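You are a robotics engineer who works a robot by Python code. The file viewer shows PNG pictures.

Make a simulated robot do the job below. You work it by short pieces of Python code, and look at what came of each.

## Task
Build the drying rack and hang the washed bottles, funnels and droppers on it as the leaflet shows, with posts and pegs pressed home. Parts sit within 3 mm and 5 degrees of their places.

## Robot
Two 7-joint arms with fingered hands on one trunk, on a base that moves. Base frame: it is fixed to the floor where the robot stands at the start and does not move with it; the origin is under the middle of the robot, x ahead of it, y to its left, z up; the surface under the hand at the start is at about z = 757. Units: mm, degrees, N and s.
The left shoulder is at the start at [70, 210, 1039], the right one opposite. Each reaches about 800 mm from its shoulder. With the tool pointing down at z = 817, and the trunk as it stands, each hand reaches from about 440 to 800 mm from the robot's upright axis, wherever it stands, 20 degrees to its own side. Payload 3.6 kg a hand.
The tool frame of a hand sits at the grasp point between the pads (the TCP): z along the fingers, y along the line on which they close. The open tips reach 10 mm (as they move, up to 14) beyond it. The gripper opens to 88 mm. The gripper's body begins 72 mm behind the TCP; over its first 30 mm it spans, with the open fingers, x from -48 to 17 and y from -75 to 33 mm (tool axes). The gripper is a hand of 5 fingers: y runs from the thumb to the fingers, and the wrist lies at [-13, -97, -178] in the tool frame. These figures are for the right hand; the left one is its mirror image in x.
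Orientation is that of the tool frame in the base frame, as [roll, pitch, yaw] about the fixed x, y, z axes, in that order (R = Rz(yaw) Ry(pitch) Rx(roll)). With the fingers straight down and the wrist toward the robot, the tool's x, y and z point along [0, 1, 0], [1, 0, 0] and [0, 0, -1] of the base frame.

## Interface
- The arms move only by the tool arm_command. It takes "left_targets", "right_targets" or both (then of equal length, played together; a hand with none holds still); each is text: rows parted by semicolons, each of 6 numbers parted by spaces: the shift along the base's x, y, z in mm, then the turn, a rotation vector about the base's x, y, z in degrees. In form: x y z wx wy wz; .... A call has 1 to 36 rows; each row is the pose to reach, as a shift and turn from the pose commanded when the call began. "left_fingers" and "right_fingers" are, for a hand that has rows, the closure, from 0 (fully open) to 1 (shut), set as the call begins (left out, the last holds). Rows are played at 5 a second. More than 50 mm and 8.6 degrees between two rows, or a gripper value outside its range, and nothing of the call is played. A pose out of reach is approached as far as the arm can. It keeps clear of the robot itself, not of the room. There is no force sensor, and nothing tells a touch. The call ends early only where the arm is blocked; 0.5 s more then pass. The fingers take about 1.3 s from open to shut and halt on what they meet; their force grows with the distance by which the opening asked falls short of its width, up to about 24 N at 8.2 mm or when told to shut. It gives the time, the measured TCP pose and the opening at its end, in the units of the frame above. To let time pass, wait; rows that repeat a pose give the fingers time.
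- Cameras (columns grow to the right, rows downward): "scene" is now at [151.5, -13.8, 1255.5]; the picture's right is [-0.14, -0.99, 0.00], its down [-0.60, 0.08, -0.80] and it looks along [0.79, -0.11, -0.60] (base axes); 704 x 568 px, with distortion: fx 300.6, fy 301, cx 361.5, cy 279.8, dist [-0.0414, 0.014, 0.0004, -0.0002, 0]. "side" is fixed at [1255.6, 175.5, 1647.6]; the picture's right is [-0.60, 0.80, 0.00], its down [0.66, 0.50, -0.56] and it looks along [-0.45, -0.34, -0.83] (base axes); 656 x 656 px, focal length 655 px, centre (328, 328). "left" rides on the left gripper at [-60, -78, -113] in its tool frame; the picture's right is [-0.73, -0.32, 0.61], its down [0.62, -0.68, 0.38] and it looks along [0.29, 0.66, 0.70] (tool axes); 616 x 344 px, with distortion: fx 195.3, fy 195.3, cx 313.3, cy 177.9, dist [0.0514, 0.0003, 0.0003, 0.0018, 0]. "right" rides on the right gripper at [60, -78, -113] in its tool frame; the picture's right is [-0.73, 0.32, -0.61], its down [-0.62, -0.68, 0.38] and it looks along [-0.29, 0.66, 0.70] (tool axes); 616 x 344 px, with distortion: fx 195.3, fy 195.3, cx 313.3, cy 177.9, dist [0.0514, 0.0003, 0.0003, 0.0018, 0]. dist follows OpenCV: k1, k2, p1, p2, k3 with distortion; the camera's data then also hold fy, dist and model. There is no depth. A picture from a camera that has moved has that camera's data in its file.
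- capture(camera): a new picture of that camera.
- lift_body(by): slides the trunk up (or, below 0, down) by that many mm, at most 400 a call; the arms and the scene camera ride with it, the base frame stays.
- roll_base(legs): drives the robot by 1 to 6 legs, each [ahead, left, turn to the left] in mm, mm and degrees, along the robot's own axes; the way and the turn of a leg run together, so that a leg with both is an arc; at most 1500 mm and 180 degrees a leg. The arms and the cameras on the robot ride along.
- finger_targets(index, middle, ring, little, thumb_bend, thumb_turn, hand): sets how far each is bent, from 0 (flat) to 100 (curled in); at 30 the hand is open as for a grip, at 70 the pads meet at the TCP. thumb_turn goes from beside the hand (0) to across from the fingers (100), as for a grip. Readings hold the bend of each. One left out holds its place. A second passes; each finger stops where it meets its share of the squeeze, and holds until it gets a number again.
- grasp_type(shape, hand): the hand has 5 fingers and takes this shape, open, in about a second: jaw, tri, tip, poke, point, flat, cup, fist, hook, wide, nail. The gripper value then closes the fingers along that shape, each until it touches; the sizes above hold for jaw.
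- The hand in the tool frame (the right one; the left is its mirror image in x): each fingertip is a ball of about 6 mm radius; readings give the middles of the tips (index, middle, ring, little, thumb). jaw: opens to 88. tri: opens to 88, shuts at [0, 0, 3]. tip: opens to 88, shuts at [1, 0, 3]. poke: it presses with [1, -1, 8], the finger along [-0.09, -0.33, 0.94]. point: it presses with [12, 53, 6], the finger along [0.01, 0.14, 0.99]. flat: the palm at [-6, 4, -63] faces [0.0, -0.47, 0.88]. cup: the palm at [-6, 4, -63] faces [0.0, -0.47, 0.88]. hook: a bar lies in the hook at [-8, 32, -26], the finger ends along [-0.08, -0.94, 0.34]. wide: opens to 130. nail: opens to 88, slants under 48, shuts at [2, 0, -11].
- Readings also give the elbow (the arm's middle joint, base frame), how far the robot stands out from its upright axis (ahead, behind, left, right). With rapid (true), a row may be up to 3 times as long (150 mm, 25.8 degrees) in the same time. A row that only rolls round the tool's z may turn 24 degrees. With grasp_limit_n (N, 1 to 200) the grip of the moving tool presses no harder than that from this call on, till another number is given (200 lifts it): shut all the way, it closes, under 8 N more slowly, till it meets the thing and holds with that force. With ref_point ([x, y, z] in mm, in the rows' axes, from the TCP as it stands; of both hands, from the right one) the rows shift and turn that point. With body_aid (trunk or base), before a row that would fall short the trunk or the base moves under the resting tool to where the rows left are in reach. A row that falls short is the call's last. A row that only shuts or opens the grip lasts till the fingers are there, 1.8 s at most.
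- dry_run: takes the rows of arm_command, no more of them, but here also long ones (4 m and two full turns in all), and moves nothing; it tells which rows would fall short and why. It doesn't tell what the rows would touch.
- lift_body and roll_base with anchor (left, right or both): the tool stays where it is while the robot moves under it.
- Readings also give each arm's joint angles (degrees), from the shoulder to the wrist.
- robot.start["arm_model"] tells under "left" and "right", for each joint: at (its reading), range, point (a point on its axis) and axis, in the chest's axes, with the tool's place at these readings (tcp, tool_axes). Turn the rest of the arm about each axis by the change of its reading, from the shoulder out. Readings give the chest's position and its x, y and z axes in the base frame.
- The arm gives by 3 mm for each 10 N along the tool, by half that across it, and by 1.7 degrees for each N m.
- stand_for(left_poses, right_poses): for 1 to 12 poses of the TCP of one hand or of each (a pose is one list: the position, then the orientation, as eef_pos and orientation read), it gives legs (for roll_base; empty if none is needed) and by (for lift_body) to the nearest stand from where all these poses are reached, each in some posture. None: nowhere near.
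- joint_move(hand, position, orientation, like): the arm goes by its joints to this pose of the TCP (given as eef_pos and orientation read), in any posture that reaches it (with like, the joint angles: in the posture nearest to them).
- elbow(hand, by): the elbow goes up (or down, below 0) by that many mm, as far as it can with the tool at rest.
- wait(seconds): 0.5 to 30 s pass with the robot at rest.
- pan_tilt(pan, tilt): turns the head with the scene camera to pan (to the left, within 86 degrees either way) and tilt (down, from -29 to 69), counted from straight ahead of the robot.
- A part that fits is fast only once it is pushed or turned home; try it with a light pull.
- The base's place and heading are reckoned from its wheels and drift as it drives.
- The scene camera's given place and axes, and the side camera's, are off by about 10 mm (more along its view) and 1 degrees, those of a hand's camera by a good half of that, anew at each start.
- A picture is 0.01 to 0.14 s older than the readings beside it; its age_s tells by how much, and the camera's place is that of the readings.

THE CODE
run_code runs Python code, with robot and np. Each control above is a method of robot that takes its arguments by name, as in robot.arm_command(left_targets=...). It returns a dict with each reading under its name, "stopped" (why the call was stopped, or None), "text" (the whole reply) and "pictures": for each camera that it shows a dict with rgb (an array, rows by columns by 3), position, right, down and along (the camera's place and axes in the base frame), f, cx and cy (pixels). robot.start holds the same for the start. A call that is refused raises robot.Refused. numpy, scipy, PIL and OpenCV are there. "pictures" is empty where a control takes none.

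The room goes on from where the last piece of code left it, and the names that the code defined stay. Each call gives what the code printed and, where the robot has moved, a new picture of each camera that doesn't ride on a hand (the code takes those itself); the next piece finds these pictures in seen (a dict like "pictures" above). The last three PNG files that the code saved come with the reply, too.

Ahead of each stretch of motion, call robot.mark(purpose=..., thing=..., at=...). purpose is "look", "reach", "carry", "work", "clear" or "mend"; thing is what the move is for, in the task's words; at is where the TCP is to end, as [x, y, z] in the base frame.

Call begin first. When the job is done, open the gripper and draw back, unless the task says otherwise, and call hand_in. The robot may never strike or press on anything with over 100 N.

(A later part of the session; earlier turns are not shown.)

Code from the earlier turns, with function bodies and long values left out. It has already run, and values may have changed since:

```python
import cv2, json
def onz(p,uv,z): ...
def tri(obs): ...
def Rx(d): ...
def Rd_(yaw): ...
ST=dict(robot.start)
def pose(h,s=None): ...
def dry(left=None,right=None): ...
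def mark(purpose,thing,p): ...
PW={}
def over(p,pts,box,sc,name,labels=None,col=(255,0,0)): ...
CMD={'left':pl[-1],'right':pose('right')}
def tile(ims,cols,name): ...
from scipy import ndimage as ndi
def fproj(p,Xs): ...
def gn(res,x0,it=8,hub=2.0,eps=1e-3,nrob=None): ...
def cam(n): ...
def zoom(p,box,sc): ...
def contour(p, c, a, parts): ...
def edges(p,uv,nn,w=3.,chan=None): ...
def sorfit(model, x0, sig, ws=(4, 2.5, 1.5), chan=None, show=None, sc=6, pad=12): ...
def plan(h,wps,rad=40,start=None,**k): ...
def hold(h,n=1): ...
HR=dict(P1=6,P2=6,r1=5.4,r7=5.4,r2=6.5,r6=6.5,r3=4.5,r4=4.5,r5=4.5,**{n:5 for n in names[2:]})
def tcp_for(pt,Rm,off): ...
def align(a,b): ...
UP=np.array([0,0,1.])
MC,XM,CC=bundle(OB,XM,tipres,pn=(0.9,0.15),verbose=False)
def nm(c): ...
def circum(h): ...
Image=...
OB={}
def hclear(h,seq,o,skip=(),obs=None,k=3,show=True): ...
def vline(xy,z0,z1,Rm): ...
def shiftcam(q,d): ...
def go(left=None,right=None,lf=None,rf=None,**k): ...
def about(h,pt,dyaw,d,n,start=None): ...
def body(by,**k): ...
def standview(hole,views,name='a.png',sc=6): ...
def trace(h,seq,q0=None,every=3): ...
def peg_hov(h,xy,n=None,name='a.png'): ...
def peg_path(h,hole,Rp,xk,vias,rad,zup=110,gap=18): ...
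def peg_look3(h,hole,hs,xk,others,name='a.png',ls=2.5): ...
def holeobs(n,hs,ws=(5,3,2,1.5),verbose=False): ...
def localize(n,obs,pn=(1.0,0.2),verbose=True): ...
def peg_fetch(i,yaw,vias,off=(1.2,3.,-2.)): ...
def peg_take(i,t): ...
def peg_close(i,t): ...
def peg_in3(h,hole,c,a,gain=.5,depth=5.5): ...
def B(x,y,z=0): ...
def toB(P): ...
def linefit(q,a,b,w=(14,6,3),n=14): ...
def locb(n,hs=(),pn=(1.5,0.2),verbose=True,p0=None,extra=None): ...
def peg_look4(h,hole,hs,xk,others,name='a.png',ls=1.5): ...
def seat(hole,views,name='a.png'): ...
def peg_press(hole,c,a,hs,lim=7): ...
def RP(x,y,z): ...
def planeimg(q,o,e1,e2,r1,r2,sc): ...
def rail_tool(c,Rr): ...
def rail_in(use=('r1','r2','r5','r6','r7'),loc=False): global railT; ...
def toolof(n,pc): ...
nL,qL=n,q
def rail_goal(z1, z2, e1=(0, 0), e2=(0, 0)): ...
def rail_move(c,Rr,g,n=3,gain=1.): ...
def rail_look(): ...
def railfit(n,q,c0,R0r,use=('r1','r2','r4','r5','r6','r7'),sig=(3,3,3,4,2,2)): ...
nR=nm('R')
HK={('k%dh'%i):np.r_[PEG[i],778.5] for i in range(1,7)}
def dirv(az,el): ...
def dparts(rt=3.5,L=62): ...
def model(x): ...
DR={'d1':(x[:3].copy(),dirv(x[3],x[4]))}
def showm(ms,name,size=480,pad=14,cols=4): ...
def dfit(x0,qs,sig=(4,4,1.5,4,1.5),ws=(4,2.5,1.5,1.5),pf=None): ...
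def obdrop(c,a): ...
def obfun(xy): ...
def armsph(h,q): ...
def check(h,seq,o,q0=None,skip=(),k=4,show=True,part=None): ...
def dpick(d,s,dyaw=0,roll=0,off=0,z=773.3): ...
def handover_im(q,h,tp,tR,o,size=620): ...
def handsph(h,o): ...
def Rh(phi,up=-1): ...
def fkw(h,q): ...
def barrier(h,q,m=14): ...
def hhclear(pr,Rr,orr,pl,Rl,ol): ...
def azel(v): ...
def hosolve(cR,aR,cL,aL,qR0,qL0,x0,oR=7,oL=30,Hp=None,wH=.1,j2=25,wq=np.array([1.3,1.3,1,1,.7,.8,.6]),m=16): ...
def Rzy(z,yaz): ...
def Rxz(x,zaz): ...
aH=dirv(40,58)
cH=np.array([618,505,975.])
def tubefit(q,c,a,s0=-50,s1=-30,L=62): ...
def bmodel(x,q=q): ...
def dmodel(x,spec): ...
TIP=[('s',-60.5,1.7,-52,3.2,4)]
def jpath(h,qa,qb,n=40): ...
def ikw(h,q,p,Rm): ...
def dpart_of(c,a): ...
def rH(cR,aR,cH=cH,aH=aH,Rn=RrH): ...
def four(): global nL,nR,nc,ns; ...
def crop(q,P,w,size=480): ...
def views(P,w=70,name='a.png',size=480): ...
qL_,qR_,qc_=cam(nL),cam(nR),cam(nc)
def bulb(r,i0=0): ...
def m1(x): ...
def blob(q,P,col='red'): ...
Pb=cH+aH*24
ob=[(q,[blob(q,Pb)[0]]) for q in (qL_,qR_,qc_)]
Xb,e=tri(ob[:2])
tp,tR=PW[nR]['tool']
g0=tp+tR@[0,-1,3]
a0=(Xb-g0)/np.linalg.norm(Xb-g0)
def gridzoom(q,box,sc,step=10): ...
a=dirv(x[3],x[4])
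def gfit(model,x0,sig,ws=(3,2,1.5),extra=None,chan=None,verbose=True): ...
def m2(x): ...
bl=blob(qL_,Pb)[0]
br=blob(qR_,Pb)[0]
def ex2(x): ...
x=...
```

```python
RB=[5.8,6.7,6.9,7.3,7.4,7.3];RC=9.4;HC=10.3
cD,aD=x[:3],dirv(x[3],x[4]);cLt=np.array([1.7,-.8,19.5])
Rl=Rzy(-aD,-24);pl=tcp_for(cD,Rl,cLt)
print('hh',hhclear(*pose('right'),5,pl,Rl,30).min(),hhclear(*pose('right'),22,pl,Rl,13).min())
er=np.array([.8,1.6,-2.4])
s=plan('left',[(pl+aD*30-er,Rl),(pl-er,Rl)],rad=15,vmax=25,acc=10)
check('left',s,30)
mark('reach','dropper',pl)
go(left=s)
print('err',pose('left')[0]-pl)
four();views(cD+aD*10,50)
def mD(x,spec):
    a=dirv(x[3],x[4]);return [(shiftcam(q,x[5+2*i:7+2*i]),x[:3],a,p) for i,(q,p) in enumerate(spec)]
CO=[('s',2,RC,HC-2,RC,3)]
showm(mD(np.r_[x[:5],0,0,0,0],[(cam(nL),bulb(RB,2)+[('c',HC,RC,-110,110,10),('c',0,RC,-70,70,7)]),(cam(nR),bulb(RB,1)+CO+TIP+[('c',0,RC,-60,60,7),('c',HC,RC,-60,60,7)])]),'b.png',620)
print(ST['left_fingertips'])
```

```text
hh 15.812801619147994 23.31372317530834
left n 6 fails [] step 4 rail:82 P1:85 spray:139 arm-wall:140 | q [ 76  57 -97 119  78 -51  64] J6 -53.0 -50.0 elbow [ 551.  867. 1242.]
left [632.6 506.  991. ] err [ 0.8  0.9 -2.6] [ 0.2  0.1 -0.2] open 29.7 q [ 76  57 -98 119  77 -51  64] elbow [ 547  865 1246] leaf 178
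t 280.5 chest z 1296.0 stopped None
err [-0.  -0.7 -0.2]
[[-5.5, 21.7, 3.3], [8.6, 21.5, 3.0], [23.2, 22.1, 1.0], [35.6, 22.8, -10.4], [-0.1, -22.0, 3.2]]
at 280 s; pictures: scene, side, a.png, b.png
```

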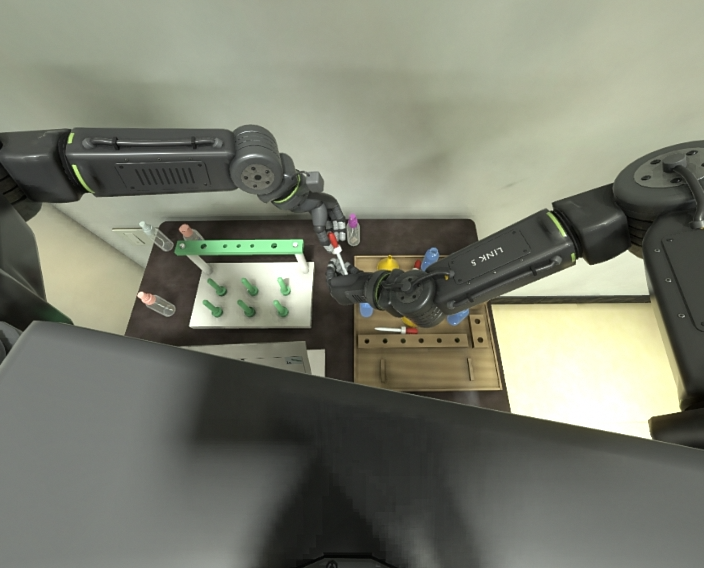

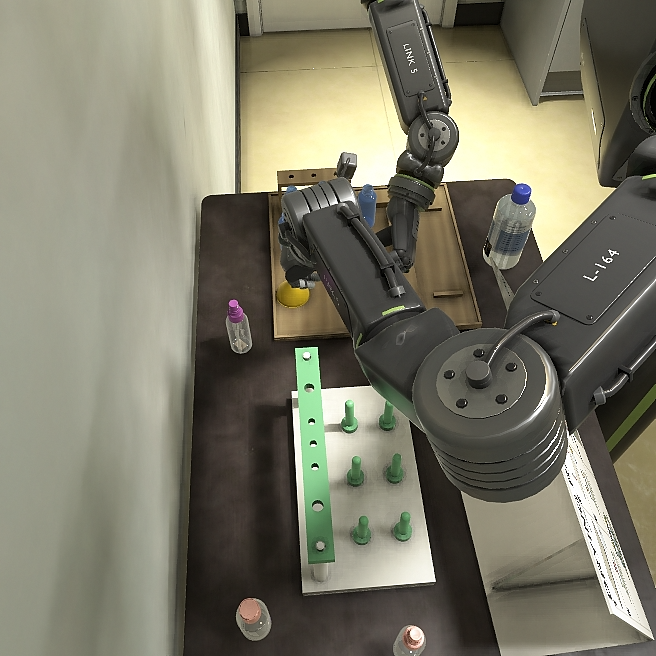

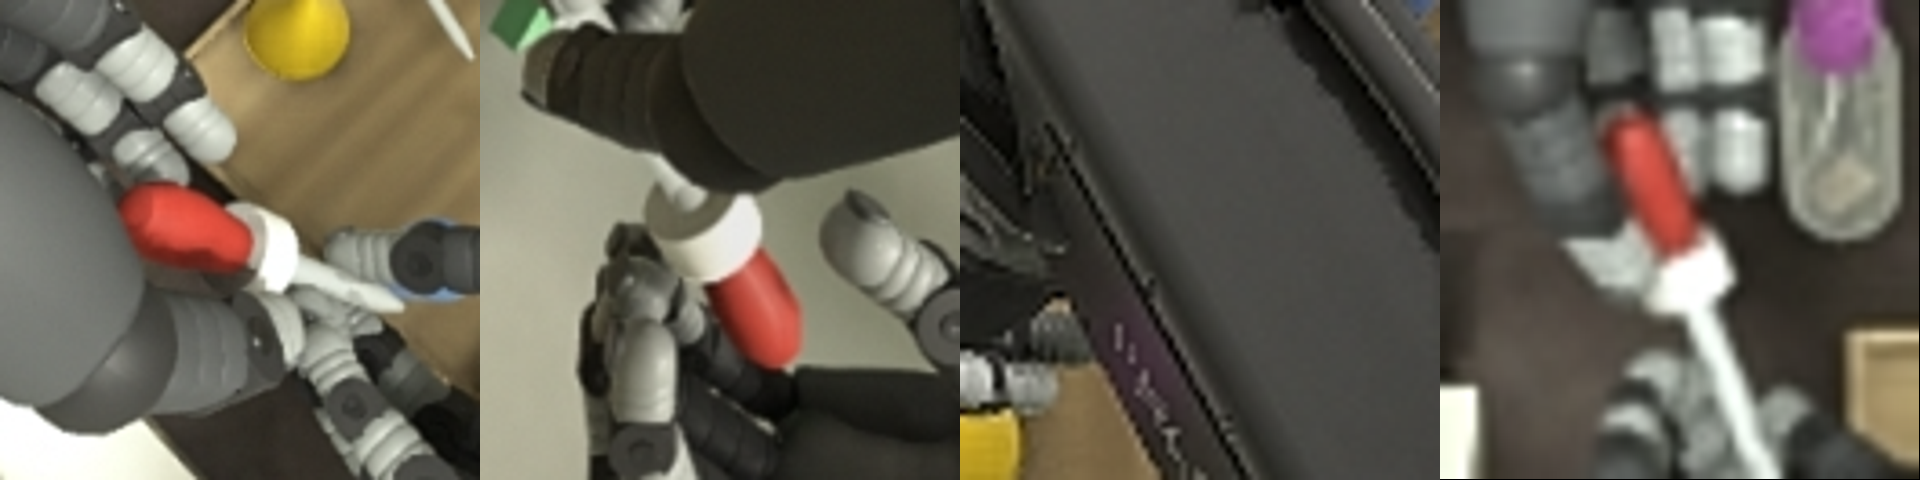

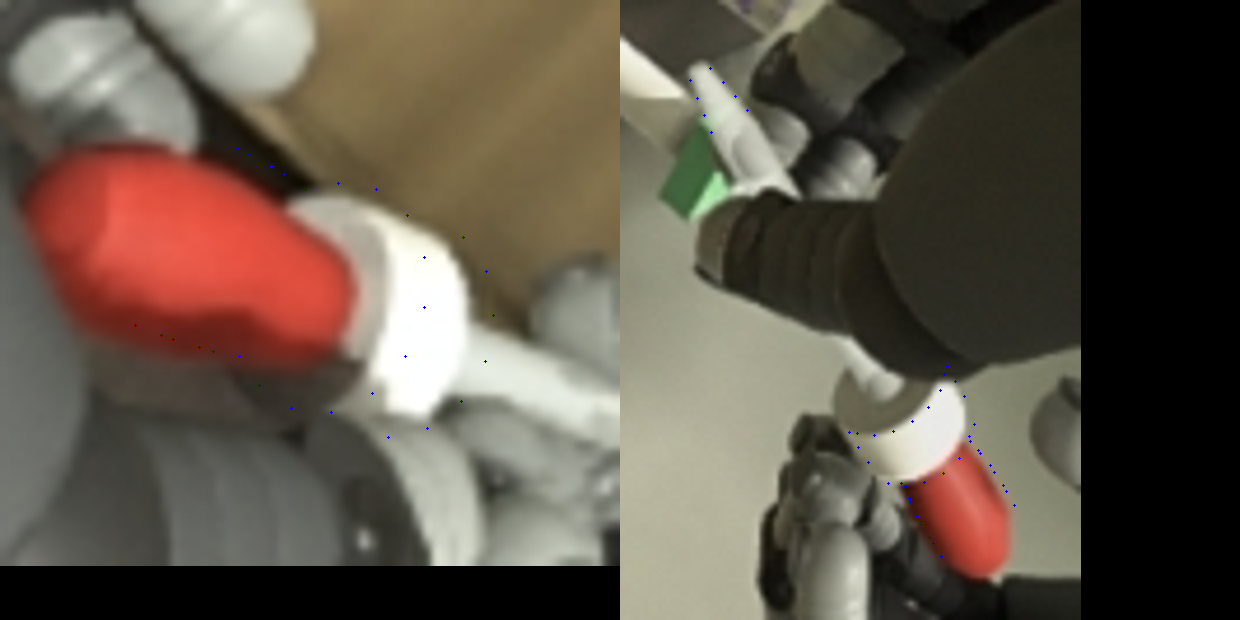

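```python
LB=bulb(RB,1)+[('c',HC,RC,-90,90,8),('c',0,RC,-70,70,7),('s',-22,3.4,-12,3.4,3)]
RBp=bulb(RB,1)+CO+[('c',0,RC,-60,60,7),('c',HC,RC,-60,60,7)]
def hofit(c0,a0,tipuv=None,name='a.png'):
    qL_,qR_=cam(nL),cam(nR);spec=[(qL_,LB),(qR_,RBp)];Pb=c0+a0*26;bl,br=blob(qL_,Pb)[0],blob(qR_,Pb)[0];tp,tR=PW[nR]['tool']
    def ex(x):
        a=dirv(x[3],x[4]);qq=shiftcam(qR_,x[7:9]);r=[(fproj(qq,x[:3]+26*a)[0]-br)/2,(fproj(qL_,x[:3]+26.5*a)[0]-bl)/2,(tR.T@(x[:3]-40*a-tp)-[0,-1,0])/3]
        if tipuv is not None: r.append((fproj(qq,x[:3]-62*a)[0]-tipuv)/.8)
        return np.concatenate(r)
    x=gfit(lambda x:mD(x,spec),np.r_[c0,azel(a0),0,0,0,0],[4,4,4,6,6,.01,.01,1.2,1.2],extra=ex,ws=(3,2,1.5,1.5))
    showm(mD(x,spec),name,620);c,a=x[:3],dirv(x[3],x[4])
    print('in right',tR.T@(c-tp),azel(tR.T@a));tp,tR=PW[nL]['tool'];print('in left',tR.T@(c-tp),tR.T@a,'grip pt',tR.T@(c+16.5*a-tp))
    return c,a
cD,aD=hofit(cD,aD,[297.3,189.3])
```

```text
fit [622.94 504.51 973.33  29.23  50.04   0.    -0.    -0.63  -1.03] +- [0.11 0.11 0.79 0.27 0.43] med 0.22 inl 0.84 ex [-1.2 -1.8 -1.  -0.4 -0.1  0.1 -0.5 -0.   2.7]
in right [-38.1 -10.1   7.5] [-166.   13.]
in left [ 4.4  0.4 19.7] [ 0.1  0.  -1. ] grip pt [5.3 0.5 3.2]
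at 280 s; pictures: a.png
```

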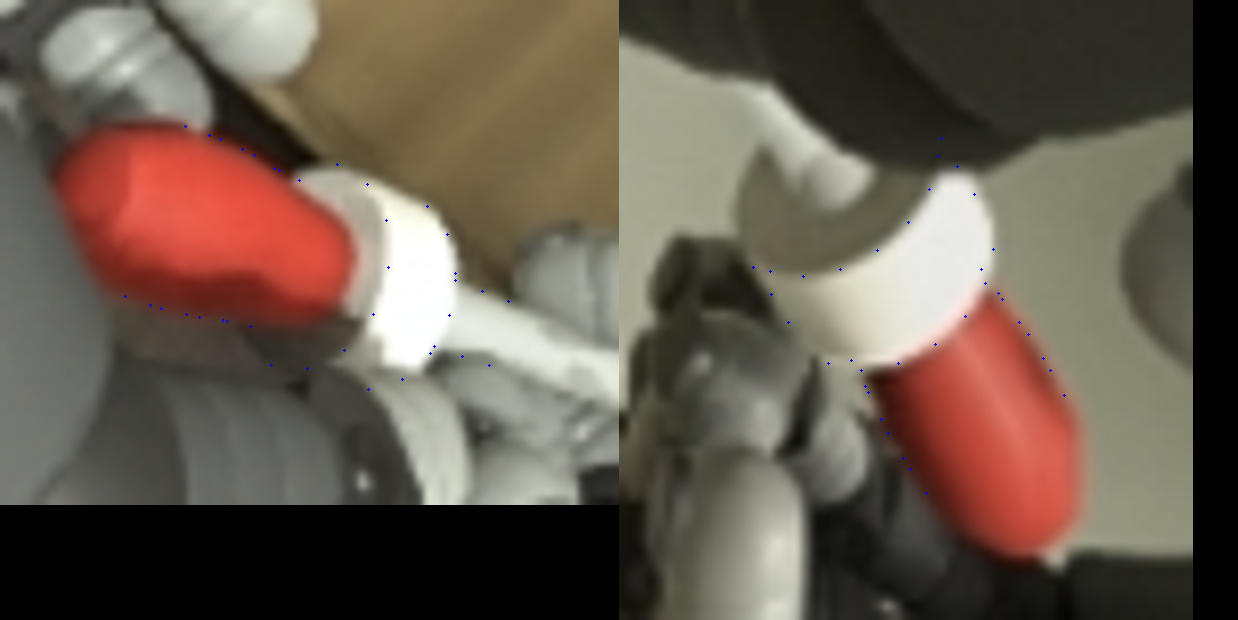

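```python
p,Rm=CMD['left'];tg=(p+Rm@[4.2,.8,0],Rm)
go(left=[tg]*6,lf=1.0,grasp_limit_n=6)
print(ST['left_fingertips'],circum('left'))
four();views(cD+aD*10,50,'b.png')
cD,aD=hofit(cD,aD,[297.3,189.3])
```

```text
left [634.5 510.1 988.9] err [ 1.3  1.5 -2.5] [ 0.   0.1 -0.2] open 3.8 q [ 76  57 -98 119  78 -50  63] elbow [ 551  870 1247] leaf 177
t 282.1 chest z 1296.0 stopped None
[[-6.2, 9.2, 4.0], [9.1, 6.5, 2.5], [23.6, 2.2, 0.2], [36.9, 2.3, -10.6], [0.3, -9.9, 3.1]] (array([0.2, 0.7]), np.float64(10.619688128899647))
fit [623.62 503.17 973.5   26.99  49.43   0.    -0.    -1.06  -0.01] +- [0.12 0.13 0.81 0.27 0.41] med 0.35 inl 0.70 ex [-1.7 -2.3 -0.3  1.  -0.1 -0.1 -0.7  1.9  0.7]
in right [-37.9 -11.5   7.6] [-165.   14.]
in left [-1.5  0.4 20. ] [ 0.  0. -1.] grip pt [-0.8  0.9  3.5]
at 282 s; pictures: scene, side, b.png, a.png
```

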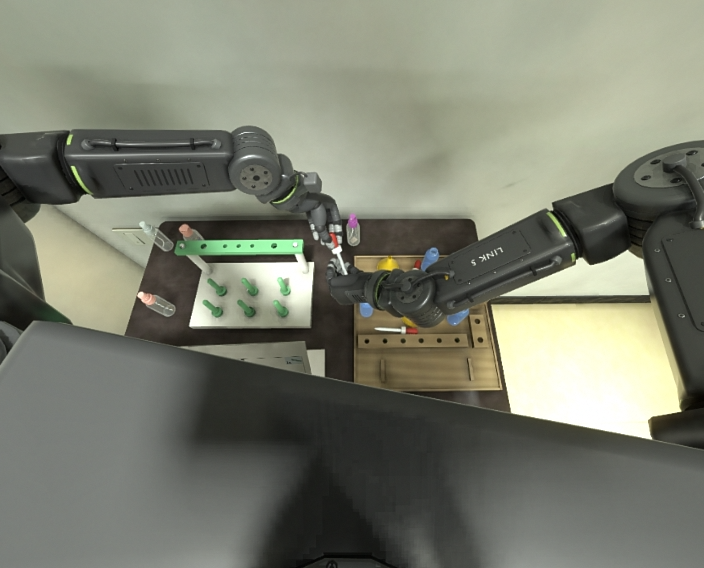

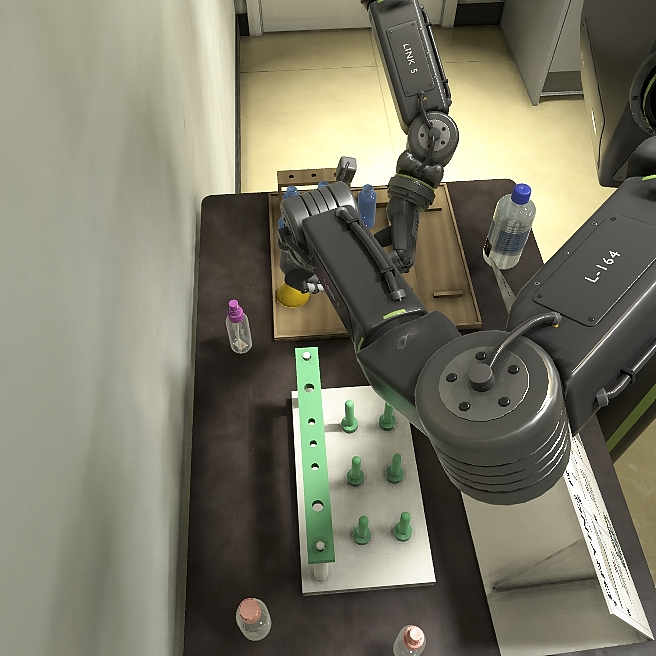

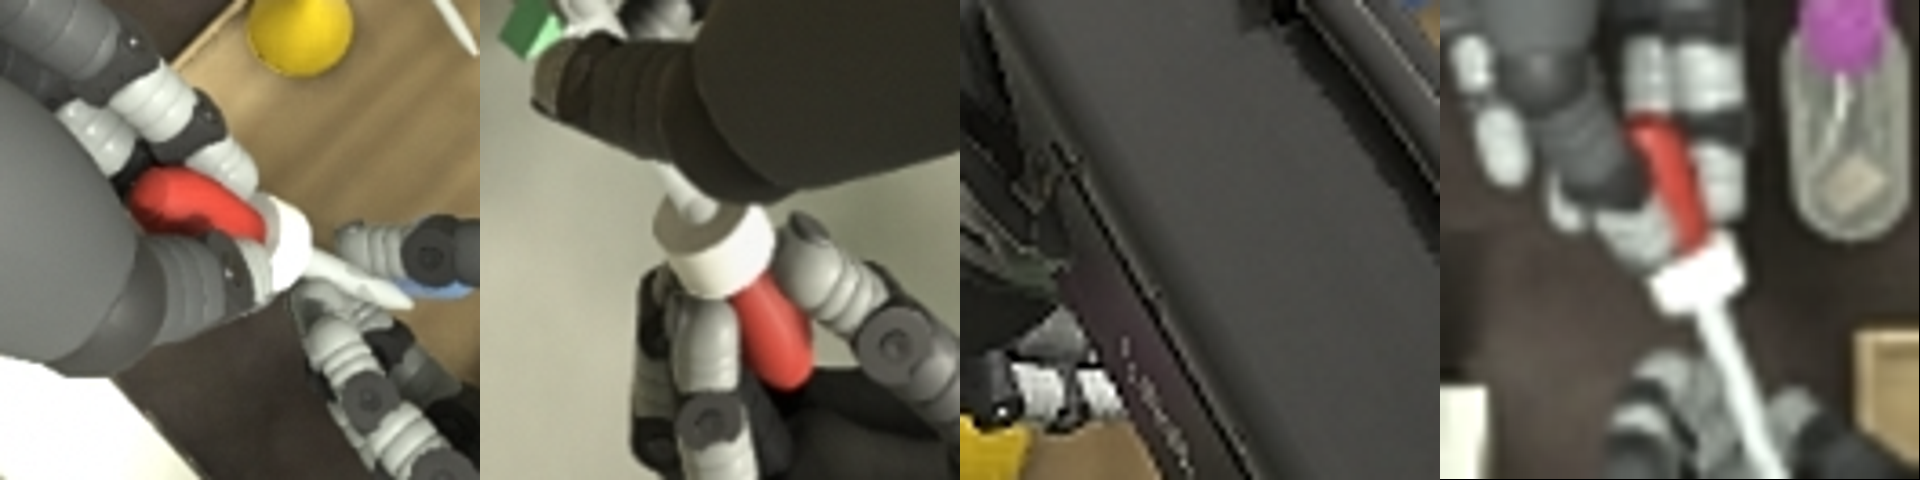

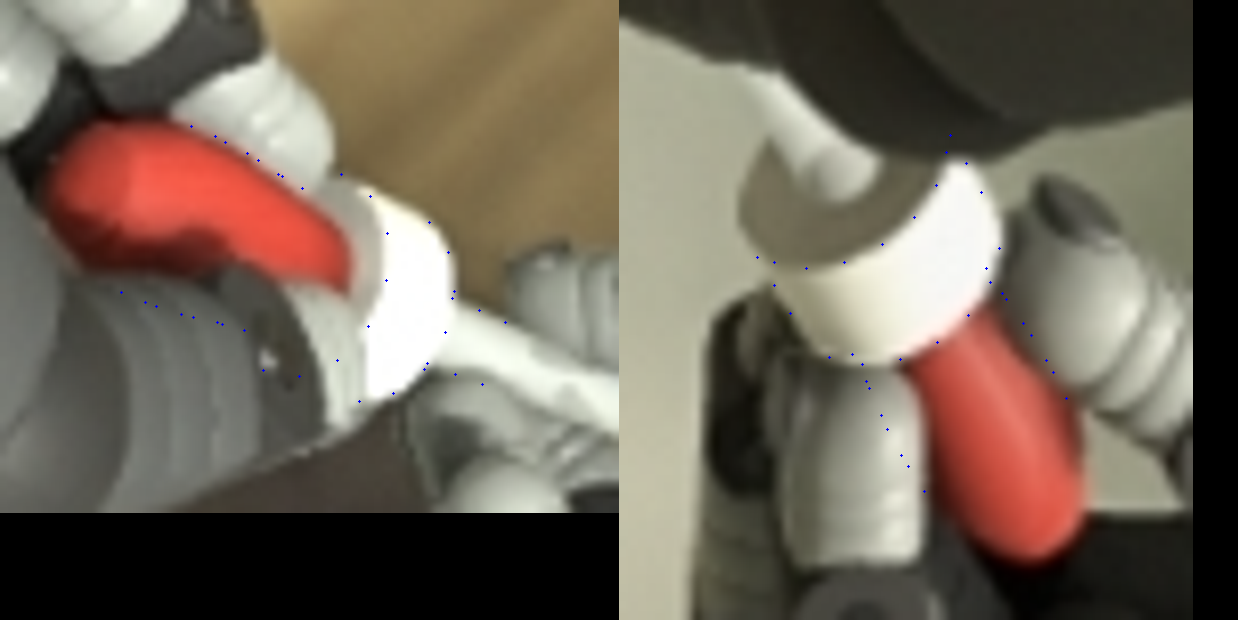

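```python
mark('clear','dropper',CMD['right'][0])
go(right=hold('right',1),rf=0.76)
print(ST['left_fingertips'],circum('left'),ST['right_fingertips'])
four();views(cD-aD*10,60,'b.png')
```

```text
right [601.5 492.8 941.4] err [ 0.3 -0.1  0.1] [-0.3  0.2  0.1] open 18.0 q [  82   15 -132  118  -17  -39   11] elbow [ 525  138 1230] leaf 114
t 283.5 chest z 1296.0 stopped None
[[-6.2, 9.2, 4.0], [9.1, 6.5, 2.5], [23.6, 2.2, 0.2], [36.9, 2.3, -10.6], [0.0, -9.7, 1.2]] (array([0.2, 0.8]), np.float64(10.538726747144674)) [[4.8, 17.2, 4.1], [-9.4, 16.8, 4.1], [-23.2, 17.0, 0.8], [-35.2, 18.0, -10.4], [0.5, -17.1, 3.0]]
at 284 s; pictures: scene, side, b.png
```

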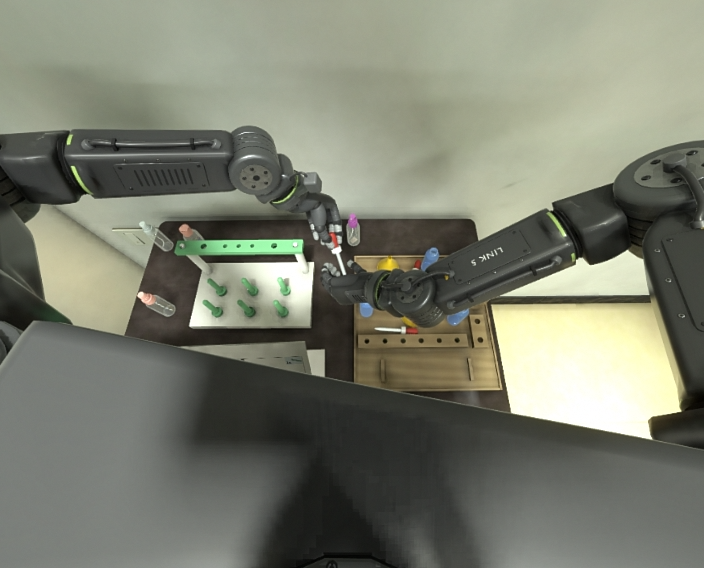

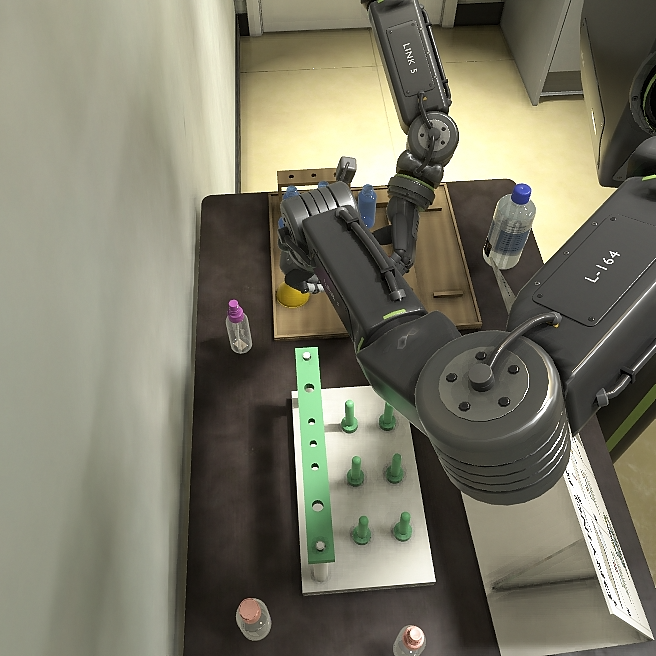

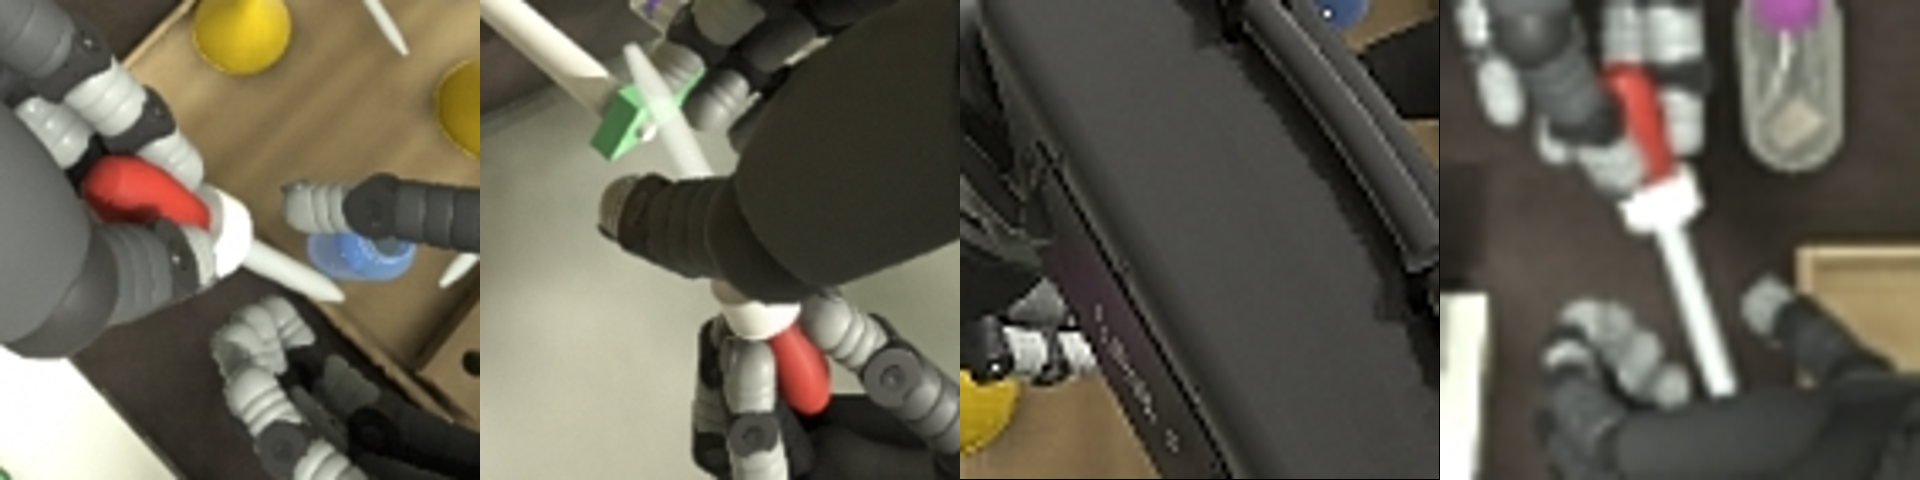

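```python
qL_,qR_=cam(nL),cam(nR)
TUBE=[('s',-48,3.4,-14,3.4,8)]
spec=[(qL_,TUBE+TIP+[('c',0,RC,-70,20,5)]),(qR_,[('s',-48,3.4,-36,3.4,4)]+TIP+[('c',HC,RC,-50,50,6),('s',24,7.3,31,7.3,3)])]
tp,tR=PW[nL]['tool']
x=gfit(lambda x:mD(x,spec),np.r_[cD,azel(aD),0,0,0,0],[2,2,2,4,4,.01,.01,1.2,1.2],extra=lambda x:(tR.T@(x[:3]+17*dirv(x[3],x[4])-tp)-[.2,.8,2.5])/[1,1,1.5],ws=(3,2,1.5,1.5))
showm(mD(x,spec),'a.png',620);cD,aD=x[:3],dirv(x[3],x[4])
cL,aL=tR.T@(cD-tp),tR.T@aD;print('in left',cL,aL,'tip',cL-62*aL)
Image.fromarray(over(qL_,[DR[d][0]-s*DR[d][1] for d in('d1','d3') for s in(0,62)]+[XM[k] for k in('f1','f2','b4','b5','k4h','k5h','k6h')],(280,40,616,344),4,None)).save('b.png')
```

```text
fit [623.04 503.94 973.48  23.57  49.93  -0.     0.    -1.63  -0.15] +- [0.13 0.15 0.73 0.24 0.23] med 0.15 inl 0.88 ex [-1.  -0.2  0.4]
in left [-0.9 -0.4 20.1] [ 0.   0.1 -1. ] tip [-1.1 -3.7 82. ]
at 284 s; pictures: a.png, b.png
```

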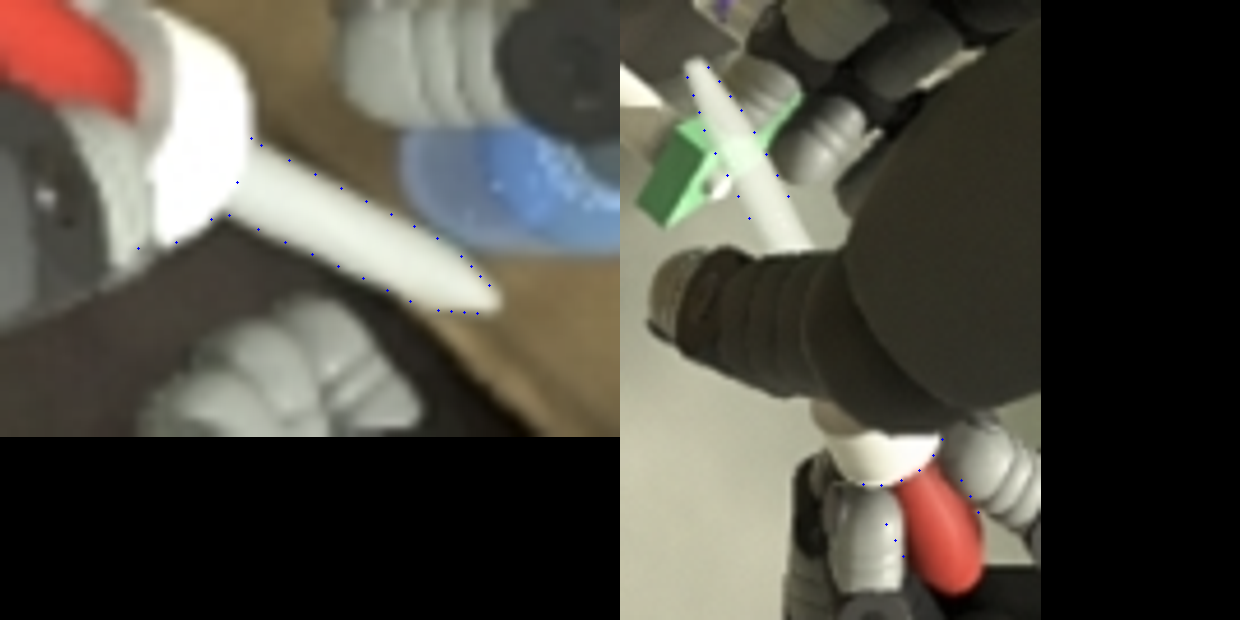

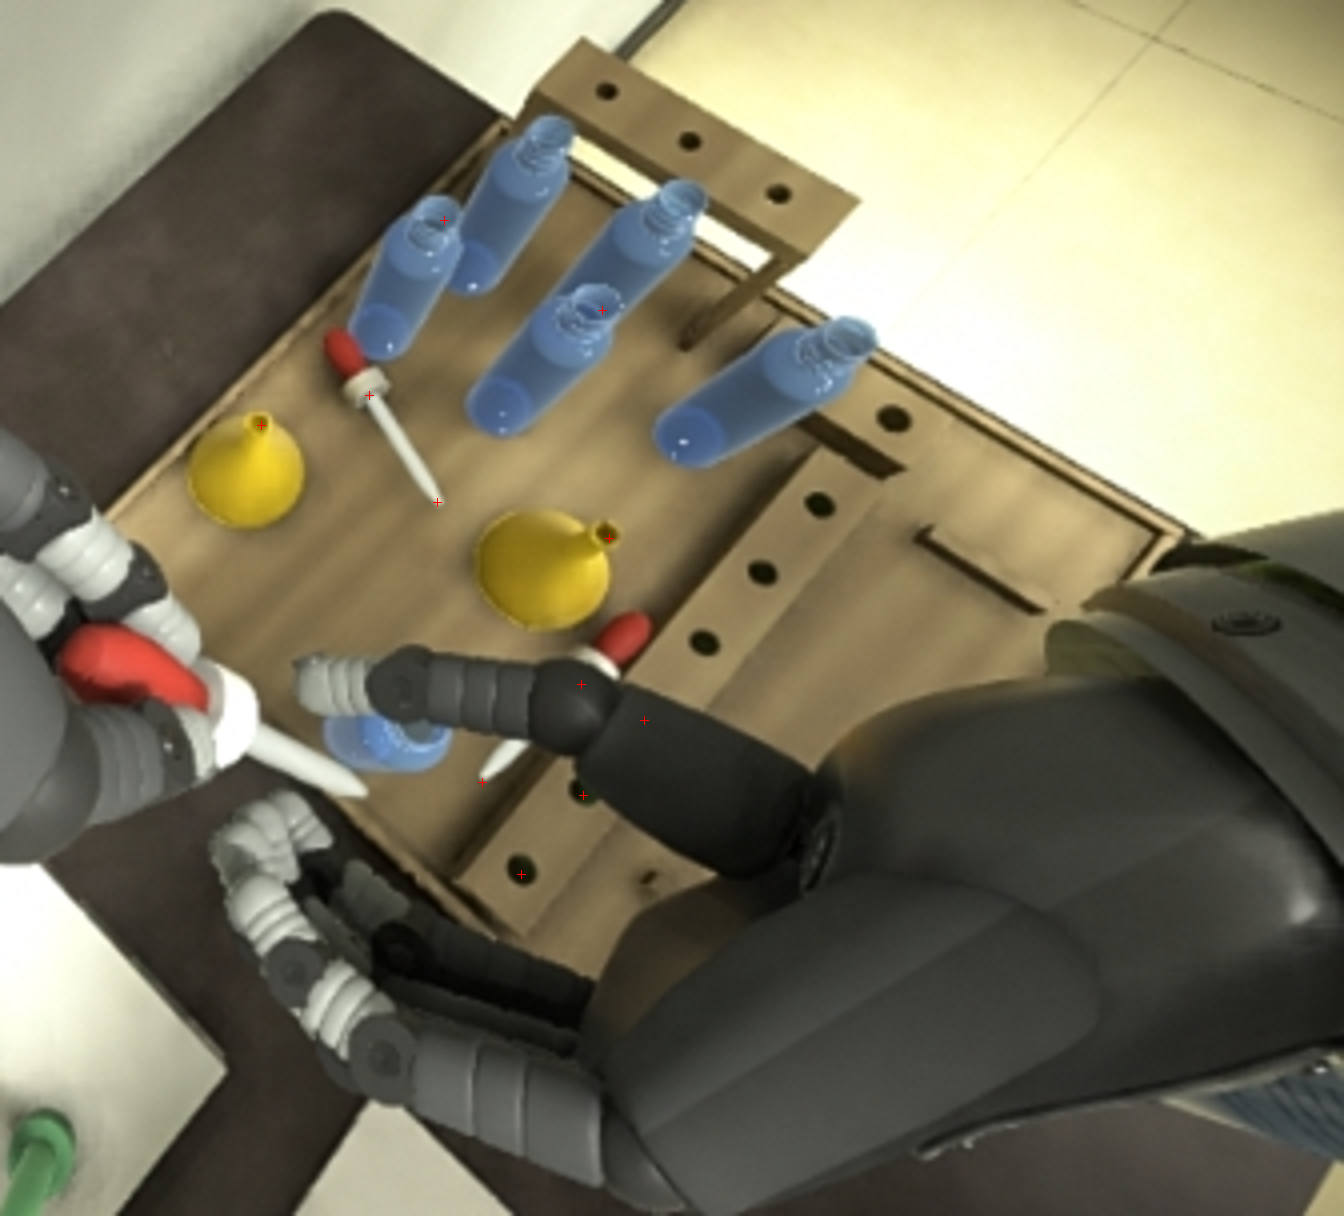

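```python
ql=localize(nL,holeobs(nL,list(HK),verbose=True))
c,a=DR['d3'];spec=[(ql,TUBE+TIP+CO+bulb(RB,1)+[('c',0,RC,-60,60,7)])]
x3=gfit(lambda x:mD(x,spec),np.r_[c[:2],773.3,-20,0,0,0],[3,3,.3,3,1,.01,.01]);showm(mD(x3,spec),'a.png',600)
DR['d3']=(x3[:3],dirv(x3[3],0));OB['d3']=obdrop(*DR['d3'])
for roll in(0,6,12):
  for dy in(6,11):
    pp,Rp=dpick('d3',38,dy,roll,off=.7);print(roll,dy,hclear('right',vline(pp,pp[2]+90,pp[2],Rp),20,skip=('d3',),k=4,show=False))
```

```text
L248 ['k1h', 'k2h', 'k3h', 'k6h']
L248 loc [ 0.32  0.5   0.54  0.15  0.04 -0.15] res [0.1  0.12 0.03 0.13]
fit [681.6  317.2  773.32 -20.3   -0.06   0.     0.  ] +- [0.3  0.24 0.3  0.51 0.98] med 0.17 inl 0.75 ex []
0 6 b4:-3 b5:9 f2:14 b2:28
0 11 b4:-2 b5:9 f2:14 b1:29
6 6 b4:3 f2:10 b5:15 b2:42
6 11 b4:3 f2:10 b5:16 b3:40
12 6 f2:6 b4:9 b5:22 f1:48
12 11 f2:6 b4:9 b5:23 f1:48
at 284 s; pictures: a.png
```

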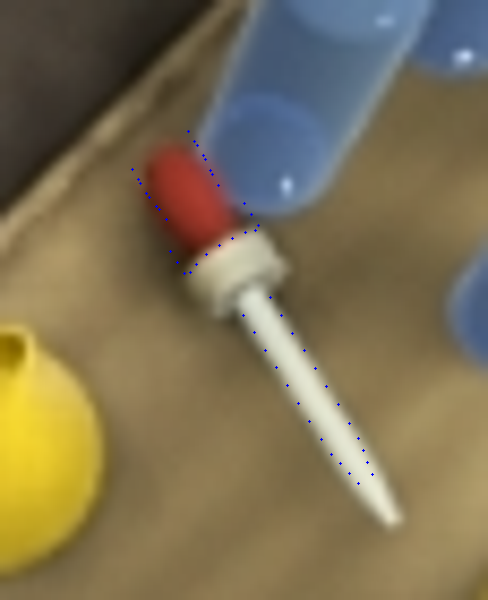

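```python
print(onz(ql,[[437/4+279.5,501/4+39.5]],773.3),onz(ql,[blob(ql,x3[:3]+20*dirv(-20,0))[0]],773.3))
tipw=onz(ql,[[437/4+279.5,501/4+39.5]],773.3)[0];a=dirv(-20.3,0);DR['d3']=(tipw+62*a,a);print(DR['d3']);OB['d3']=obdrop(*DR['d3'])
for roll in(10,12,14,16):
  for s_ in(38,41):
    pp,Rp=dpick('d3',s_,11,roll,off=.7);print(roll,s_,hclear('right',vline(pp,pp[2]+90,pp[2],Rp),20,skip=('d3',),k=4,show=False))
pp,Rp=dpick('d3',38,11,13,off=.7)
p0,R0=CMD['right']
sR=plan('right',[(p0-R0[:,2]*38,R0),(pp+[0,25,135],Rp),(pp+[0,0,95],Rp)],rad=[20,50])
q=check('right',sR,20,k=5)
def lpose(tip,cL,aL,yaw=-10,L=62):
    Rm=Rd_(yaw);Rm=align(Rm@aL,UP)@Rm;return tcp_for(tip,Rm,cL-L*aL),Rm
ph,Rh_=lpose(XM['D1']+[0,0,12],cL,aL);ph=ph-[.5,1.5,-2]
pl0,Rl0=CMD['left']
sL=hold('left',3)+plan('left',[(pl0+[8,25,25],Rl0),(ph+[-5,-40,25],Rh_),(ph,Rh_)],rad=40)
check('left',sL,12,part=dpart_of(cL,aL))
N=max(len(sL),len(sR));pad=lambda s,N: s+[s[-1]]*(N-len(s))
for a_,b_ in list(zip(pad(sR,N),pad(sL,N)))[:9]:
    Pd=dpart_of(cL,aL);S=handsph('right',20);D=np.linalg.norm((b_[0]+Pd[:,:3]@b_[1].T)[:,None]-(a_[0]+S[:,:3]@a_[1].T)[None],axis=2)-Pd[:,3][:,None]-S[:,3][None]
    print('%.0f/%.0f'%(D.min(),hhclear(*a_,20,*b_,12).min()),end=' ')
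dry(sL,sR)
```

```text
[[615.9 341.7 773.3]] [[697.4 311.9 773.3]]
(array([674.1, 320.2, 773.3]), array([ 0.9, -0.3,  0. ]))
10 38 f2:7 b4:7 b5:25 f1:42
10 41 f2:7 b4:7 b5:27 f1:39
12 38 f2:5 b4:9 b5:28 f1:42
12 41 f2:5 b4:9 b5:30 f1:39
14 38 f2:4 b4:11 b5:30 f1:42
14 41 f2:4 b4:11 b5:32 f1:39
16 38 f2:2 b4:13 b5:32 f1:41
16 41 f2:3 b4:13 b5:34 f1:39
right n 16 fails [] step 29 b4:27 b5:47 f2:55 b6:67 f1:75 | q [  91   19 -137   92  110  -21  -36] J6 -43.0 -8.0 elbow [ 525.  117. 1280.]
left n 13 fails [] step 10 part-rail:15 part-P1:40 part-b6:80 rail:81 | q [  75   87 -103  136   28  -52   73] J6 -61.0 -51.0 elbow [ 420.  956. 1278.]
5/26 13/39 14/38 10/39 23/58 51/79 81/101 115/128 150/159 Traceback (most recent call last):
  File "code211", line 21, in <module>
    dry(sL,sR)
    ~~~^^^^^^^
  File "code9", line 75, in dry
    t=robot.dry_run(**k)['text'];print('DRY:',' | '.join(l for l in t.split('\n') if 'fingertips' not in l))
      ~~~~~~~~~~~~~^^^^^
Refused: give rows for one hand, or as many for the one as for the other
at 284 s; pictures: none, as the robot has not moved
```

```python
def dry2(L,R_):
    N=max(len(L),len(R_));dry(pad(L,N),pad(R_,N))
pp,Rp=dpick('d3',38,11,11,off=.7)
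for vy in(45,60):
    sR=plan('right',[(p0-R0[:,2]*38,R0),(pp+[-15,45,150],Rd_(vy)),(pp+[0,0,85],Rp)],rad=[20,60])
    q=check('right',sR,20,k=5)
q=trace('right',sR,every=2);q=trace('right',vline(pp,pp[2]+85,pp[2],Rp),q0=q,every=2)
dry2(sL,sR+[(pp+[0,0,40],Rp),(pp,Rp)])
```

```text
right n 22 fails [] step 30 b4:22 b5:42 f2:48 f1:71 d3:71 | q [  86   22 -133   91  107  -23  -38] J6 -45.0 -5.0 elbow [ 516.  103. 1258.]
right n 19 fails [] step 39 b4:22 b5:42 f2:48 f1:71 d3:71 | q [  87   21 -134   91  108  -22  -39] J6 -44.0 -4.0 elbow [ 518.  106. 1261.]
[594. 491. 945.] True [  82.   16. -132.  120.  -18.  -40.   11.] [ 526.  134. 1234.] 116
[572. 476. 956.] True [  82.   19. -132.  126.  -14.  -44.   13.] [ 521.  119. 1238.] 125
[581. 460. 951.] True [  82.   22. -129.  126.   -7.  -42.   19.] [ 514.  106. 1239.] 135
[589. 444. 946.] True [  83.   25. -127.  124.    1.  -39.   25.] [ 508.   94. 1243.] 148
[597. 429. 941.] True [  84.   27. -125.  122.   10.  -36.   30.] [ 503.   84. 1249.] 165
[606. 413. 936.] True [  85.   28. -125.  119.   20.  -32.   35.] [ 500.   77. 1257.] 185
[614. 397. 931.] True [  88.   29. -126.  115.   31.  -27.   38.] [ 499.   73. 1268.] 208
[626. 371. 913.] True [  95.   23. -137.  107.   51.  -13.   36.] [ 515.   96. 1301.] 243
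[635. 344. 875.] True [  91.   20. -138.   95.  105.  -15.  -28.] [ 522.  110. 1282.] 265
[639. 335. 861.] True [  87.   21. -134.   91.  108.  -22.  -39.] [ 518.  106. 1261.] 273
[639. 335. 861.] True [  87.   21. -134.   91.  108.  -22.  -39.] [ 518.  106. 1261.] 273
[639. 335. 837.] True [  83.   20. -133.   87.  108.  -21.  -41.] [ 518.  111. 1241.] 271
[639. 335. 813.] True [  79.   20. -132.   82.  109.  -21.  -44.] [ 515.  117. 1219.] 271
[639. 335. 788.] True [  74.   19. -130.   77.  110.  -22.  -48.] [ 510.  123. 1197.] 274
[639. 335. 776.] True [  72.   18. -129.   74.  111.  -22.  -51.] [ 508.  127. 1185.] 275
DRY: every row is in reach
at 284 s; pictures: scene, side
```

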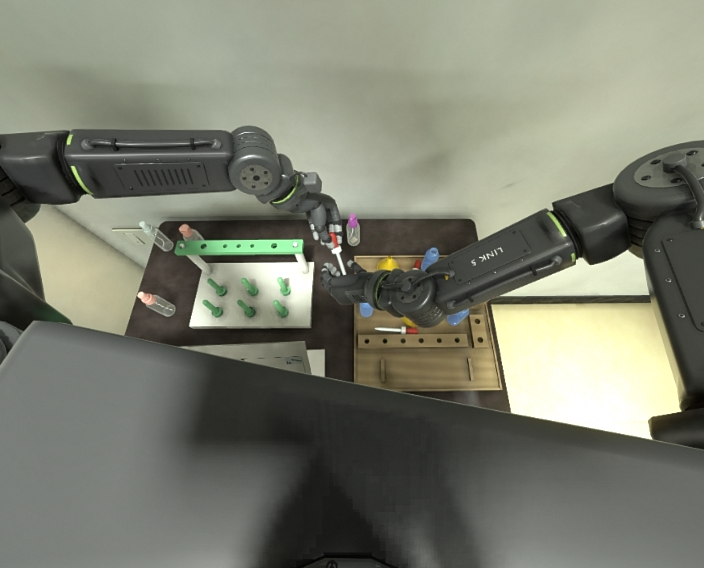

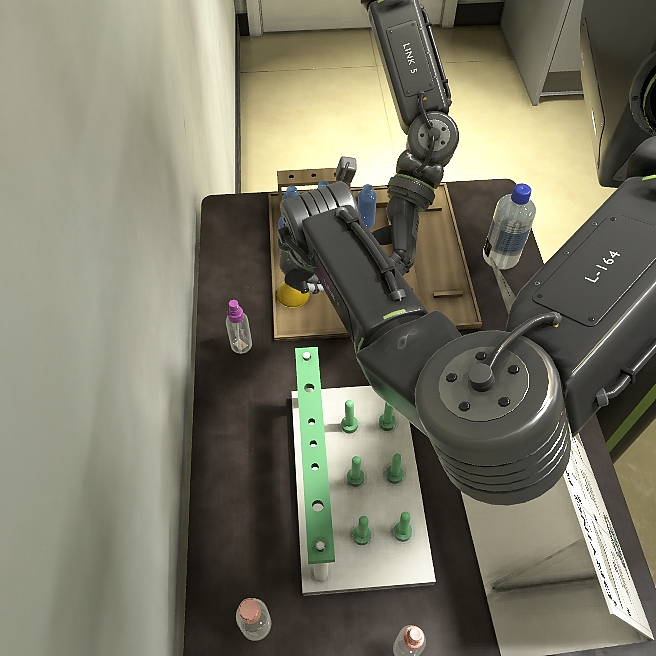

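```python
best=None
for vy,vr,vz in((75,0,160),(75,-10,160),(65,-15,160),(81,-5,180),(55,-20,170)):
    s=plan('right',[(p0-R0[:,2]*38,R0),(pp+[-15,40,vz],Rd_(vy)@Rx(vr)),(pp+[0,0,85],Rp)],rad=[20,50])
    q=check('right',s,20,k=3)
```

```text
right n 17 fails [] step 67 b4:22 b5:42 f2:48 | q [  94   13 -147   91  -42   13  121] J6 -43.0 13.0 elbow [ 536.  141. 1294.]
right n 18 fails [] step 33 b4:22 b5:42 f2:48 | q [  94   13 -147   91  -41   13  121] J6 -43.0 13.0 elbow [ 536.  141. 1294.]
right n 19 fails [] step 44 b4:22 b5:42 f2:48 | q [  94   13 -147   91  -41   13  121] J6 -43.0 13.0 elbow [ 536.  141. 1294.]
right n 17 fails [] step 36 b4:22 b5:42 f2:48 | q [  94   13 -147   91  -41   13  121] J6 -43.0 13.0 elbow [ 536.  141. 1294.]
right n 21 fails [] step 43 b4:22 b5:42 f2:48 | q [  94   13 -147   91  -42   13  121] J6 -43.0 13.0 elbow [ 536.  141. 1294.]
at 284 s; pictures: none, as the robot has not moved
```

```python
sR=plan('right',[(p0-R0[:,2]*38,R0),(pp+[-15,45,150],Rd_(45)),(pp+[0,0,85],Rp)],rad=[20,60])
check('right',sR,20,k=3);dry2(sL,sR)
mark('carry','dropper',ph)
go(left=sL,right=sR,rf=0.77)
def loc_left():
    return locb(nL,['F1','D1','D2','D3','F2'])
four();views(XM['D1']+[0,0,25],60,'b.png')
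print([k for k in HR],ST['left_fingertips'])
```

```text
right n 22 fails [] step 30 b4:22 b5:42 f2:48 | q [  86   22 -133   91  107  -23  -38] J6 -45.0 -5.0 elbow [ 516.  103. 1258.]
DRY: every row is in reach
left [ 672.1  696.5 1001.7] err [-0.7  0.1 -1.9] [ 0.  -0.1 -0.2] open 5.0 q [  72   88 -100  136   28  -52   72] elbow [ 414  959 1276] leaf 140
right [637.5 334.5 860.6] err [-1.1 -0.1 -0.5] [-0.1  0.   0.3] open 18.0 q [  84   25 -128   91  100  -27  -35] elbow [ 507   92 1247] leaf 271
t 288.4 chest z 1295.0 stopped None
['P1', 'P2', 'r1', 'r7', 'r2', 'r6', 'r3', 'r4', 'r5', 'H1', 'H2', 'H3', 'G1', 'G2', 'G3', 'F1', 'D1', 'D2', 'D3', 'F2', 'k1h', 'k2h', 'k3h', 'k4h', 'k5h', 'k6h', 's1', 's2', 's3'] [[-5.5, 8.7, 4.1], [9.1, 6.5, 2.5], [23.6, 2.2, 0.2], [36.9, 2.3, -10.6], [0.0, -10.1, 2.4]]
at 288 s; pictures: scene, side, b.png
```

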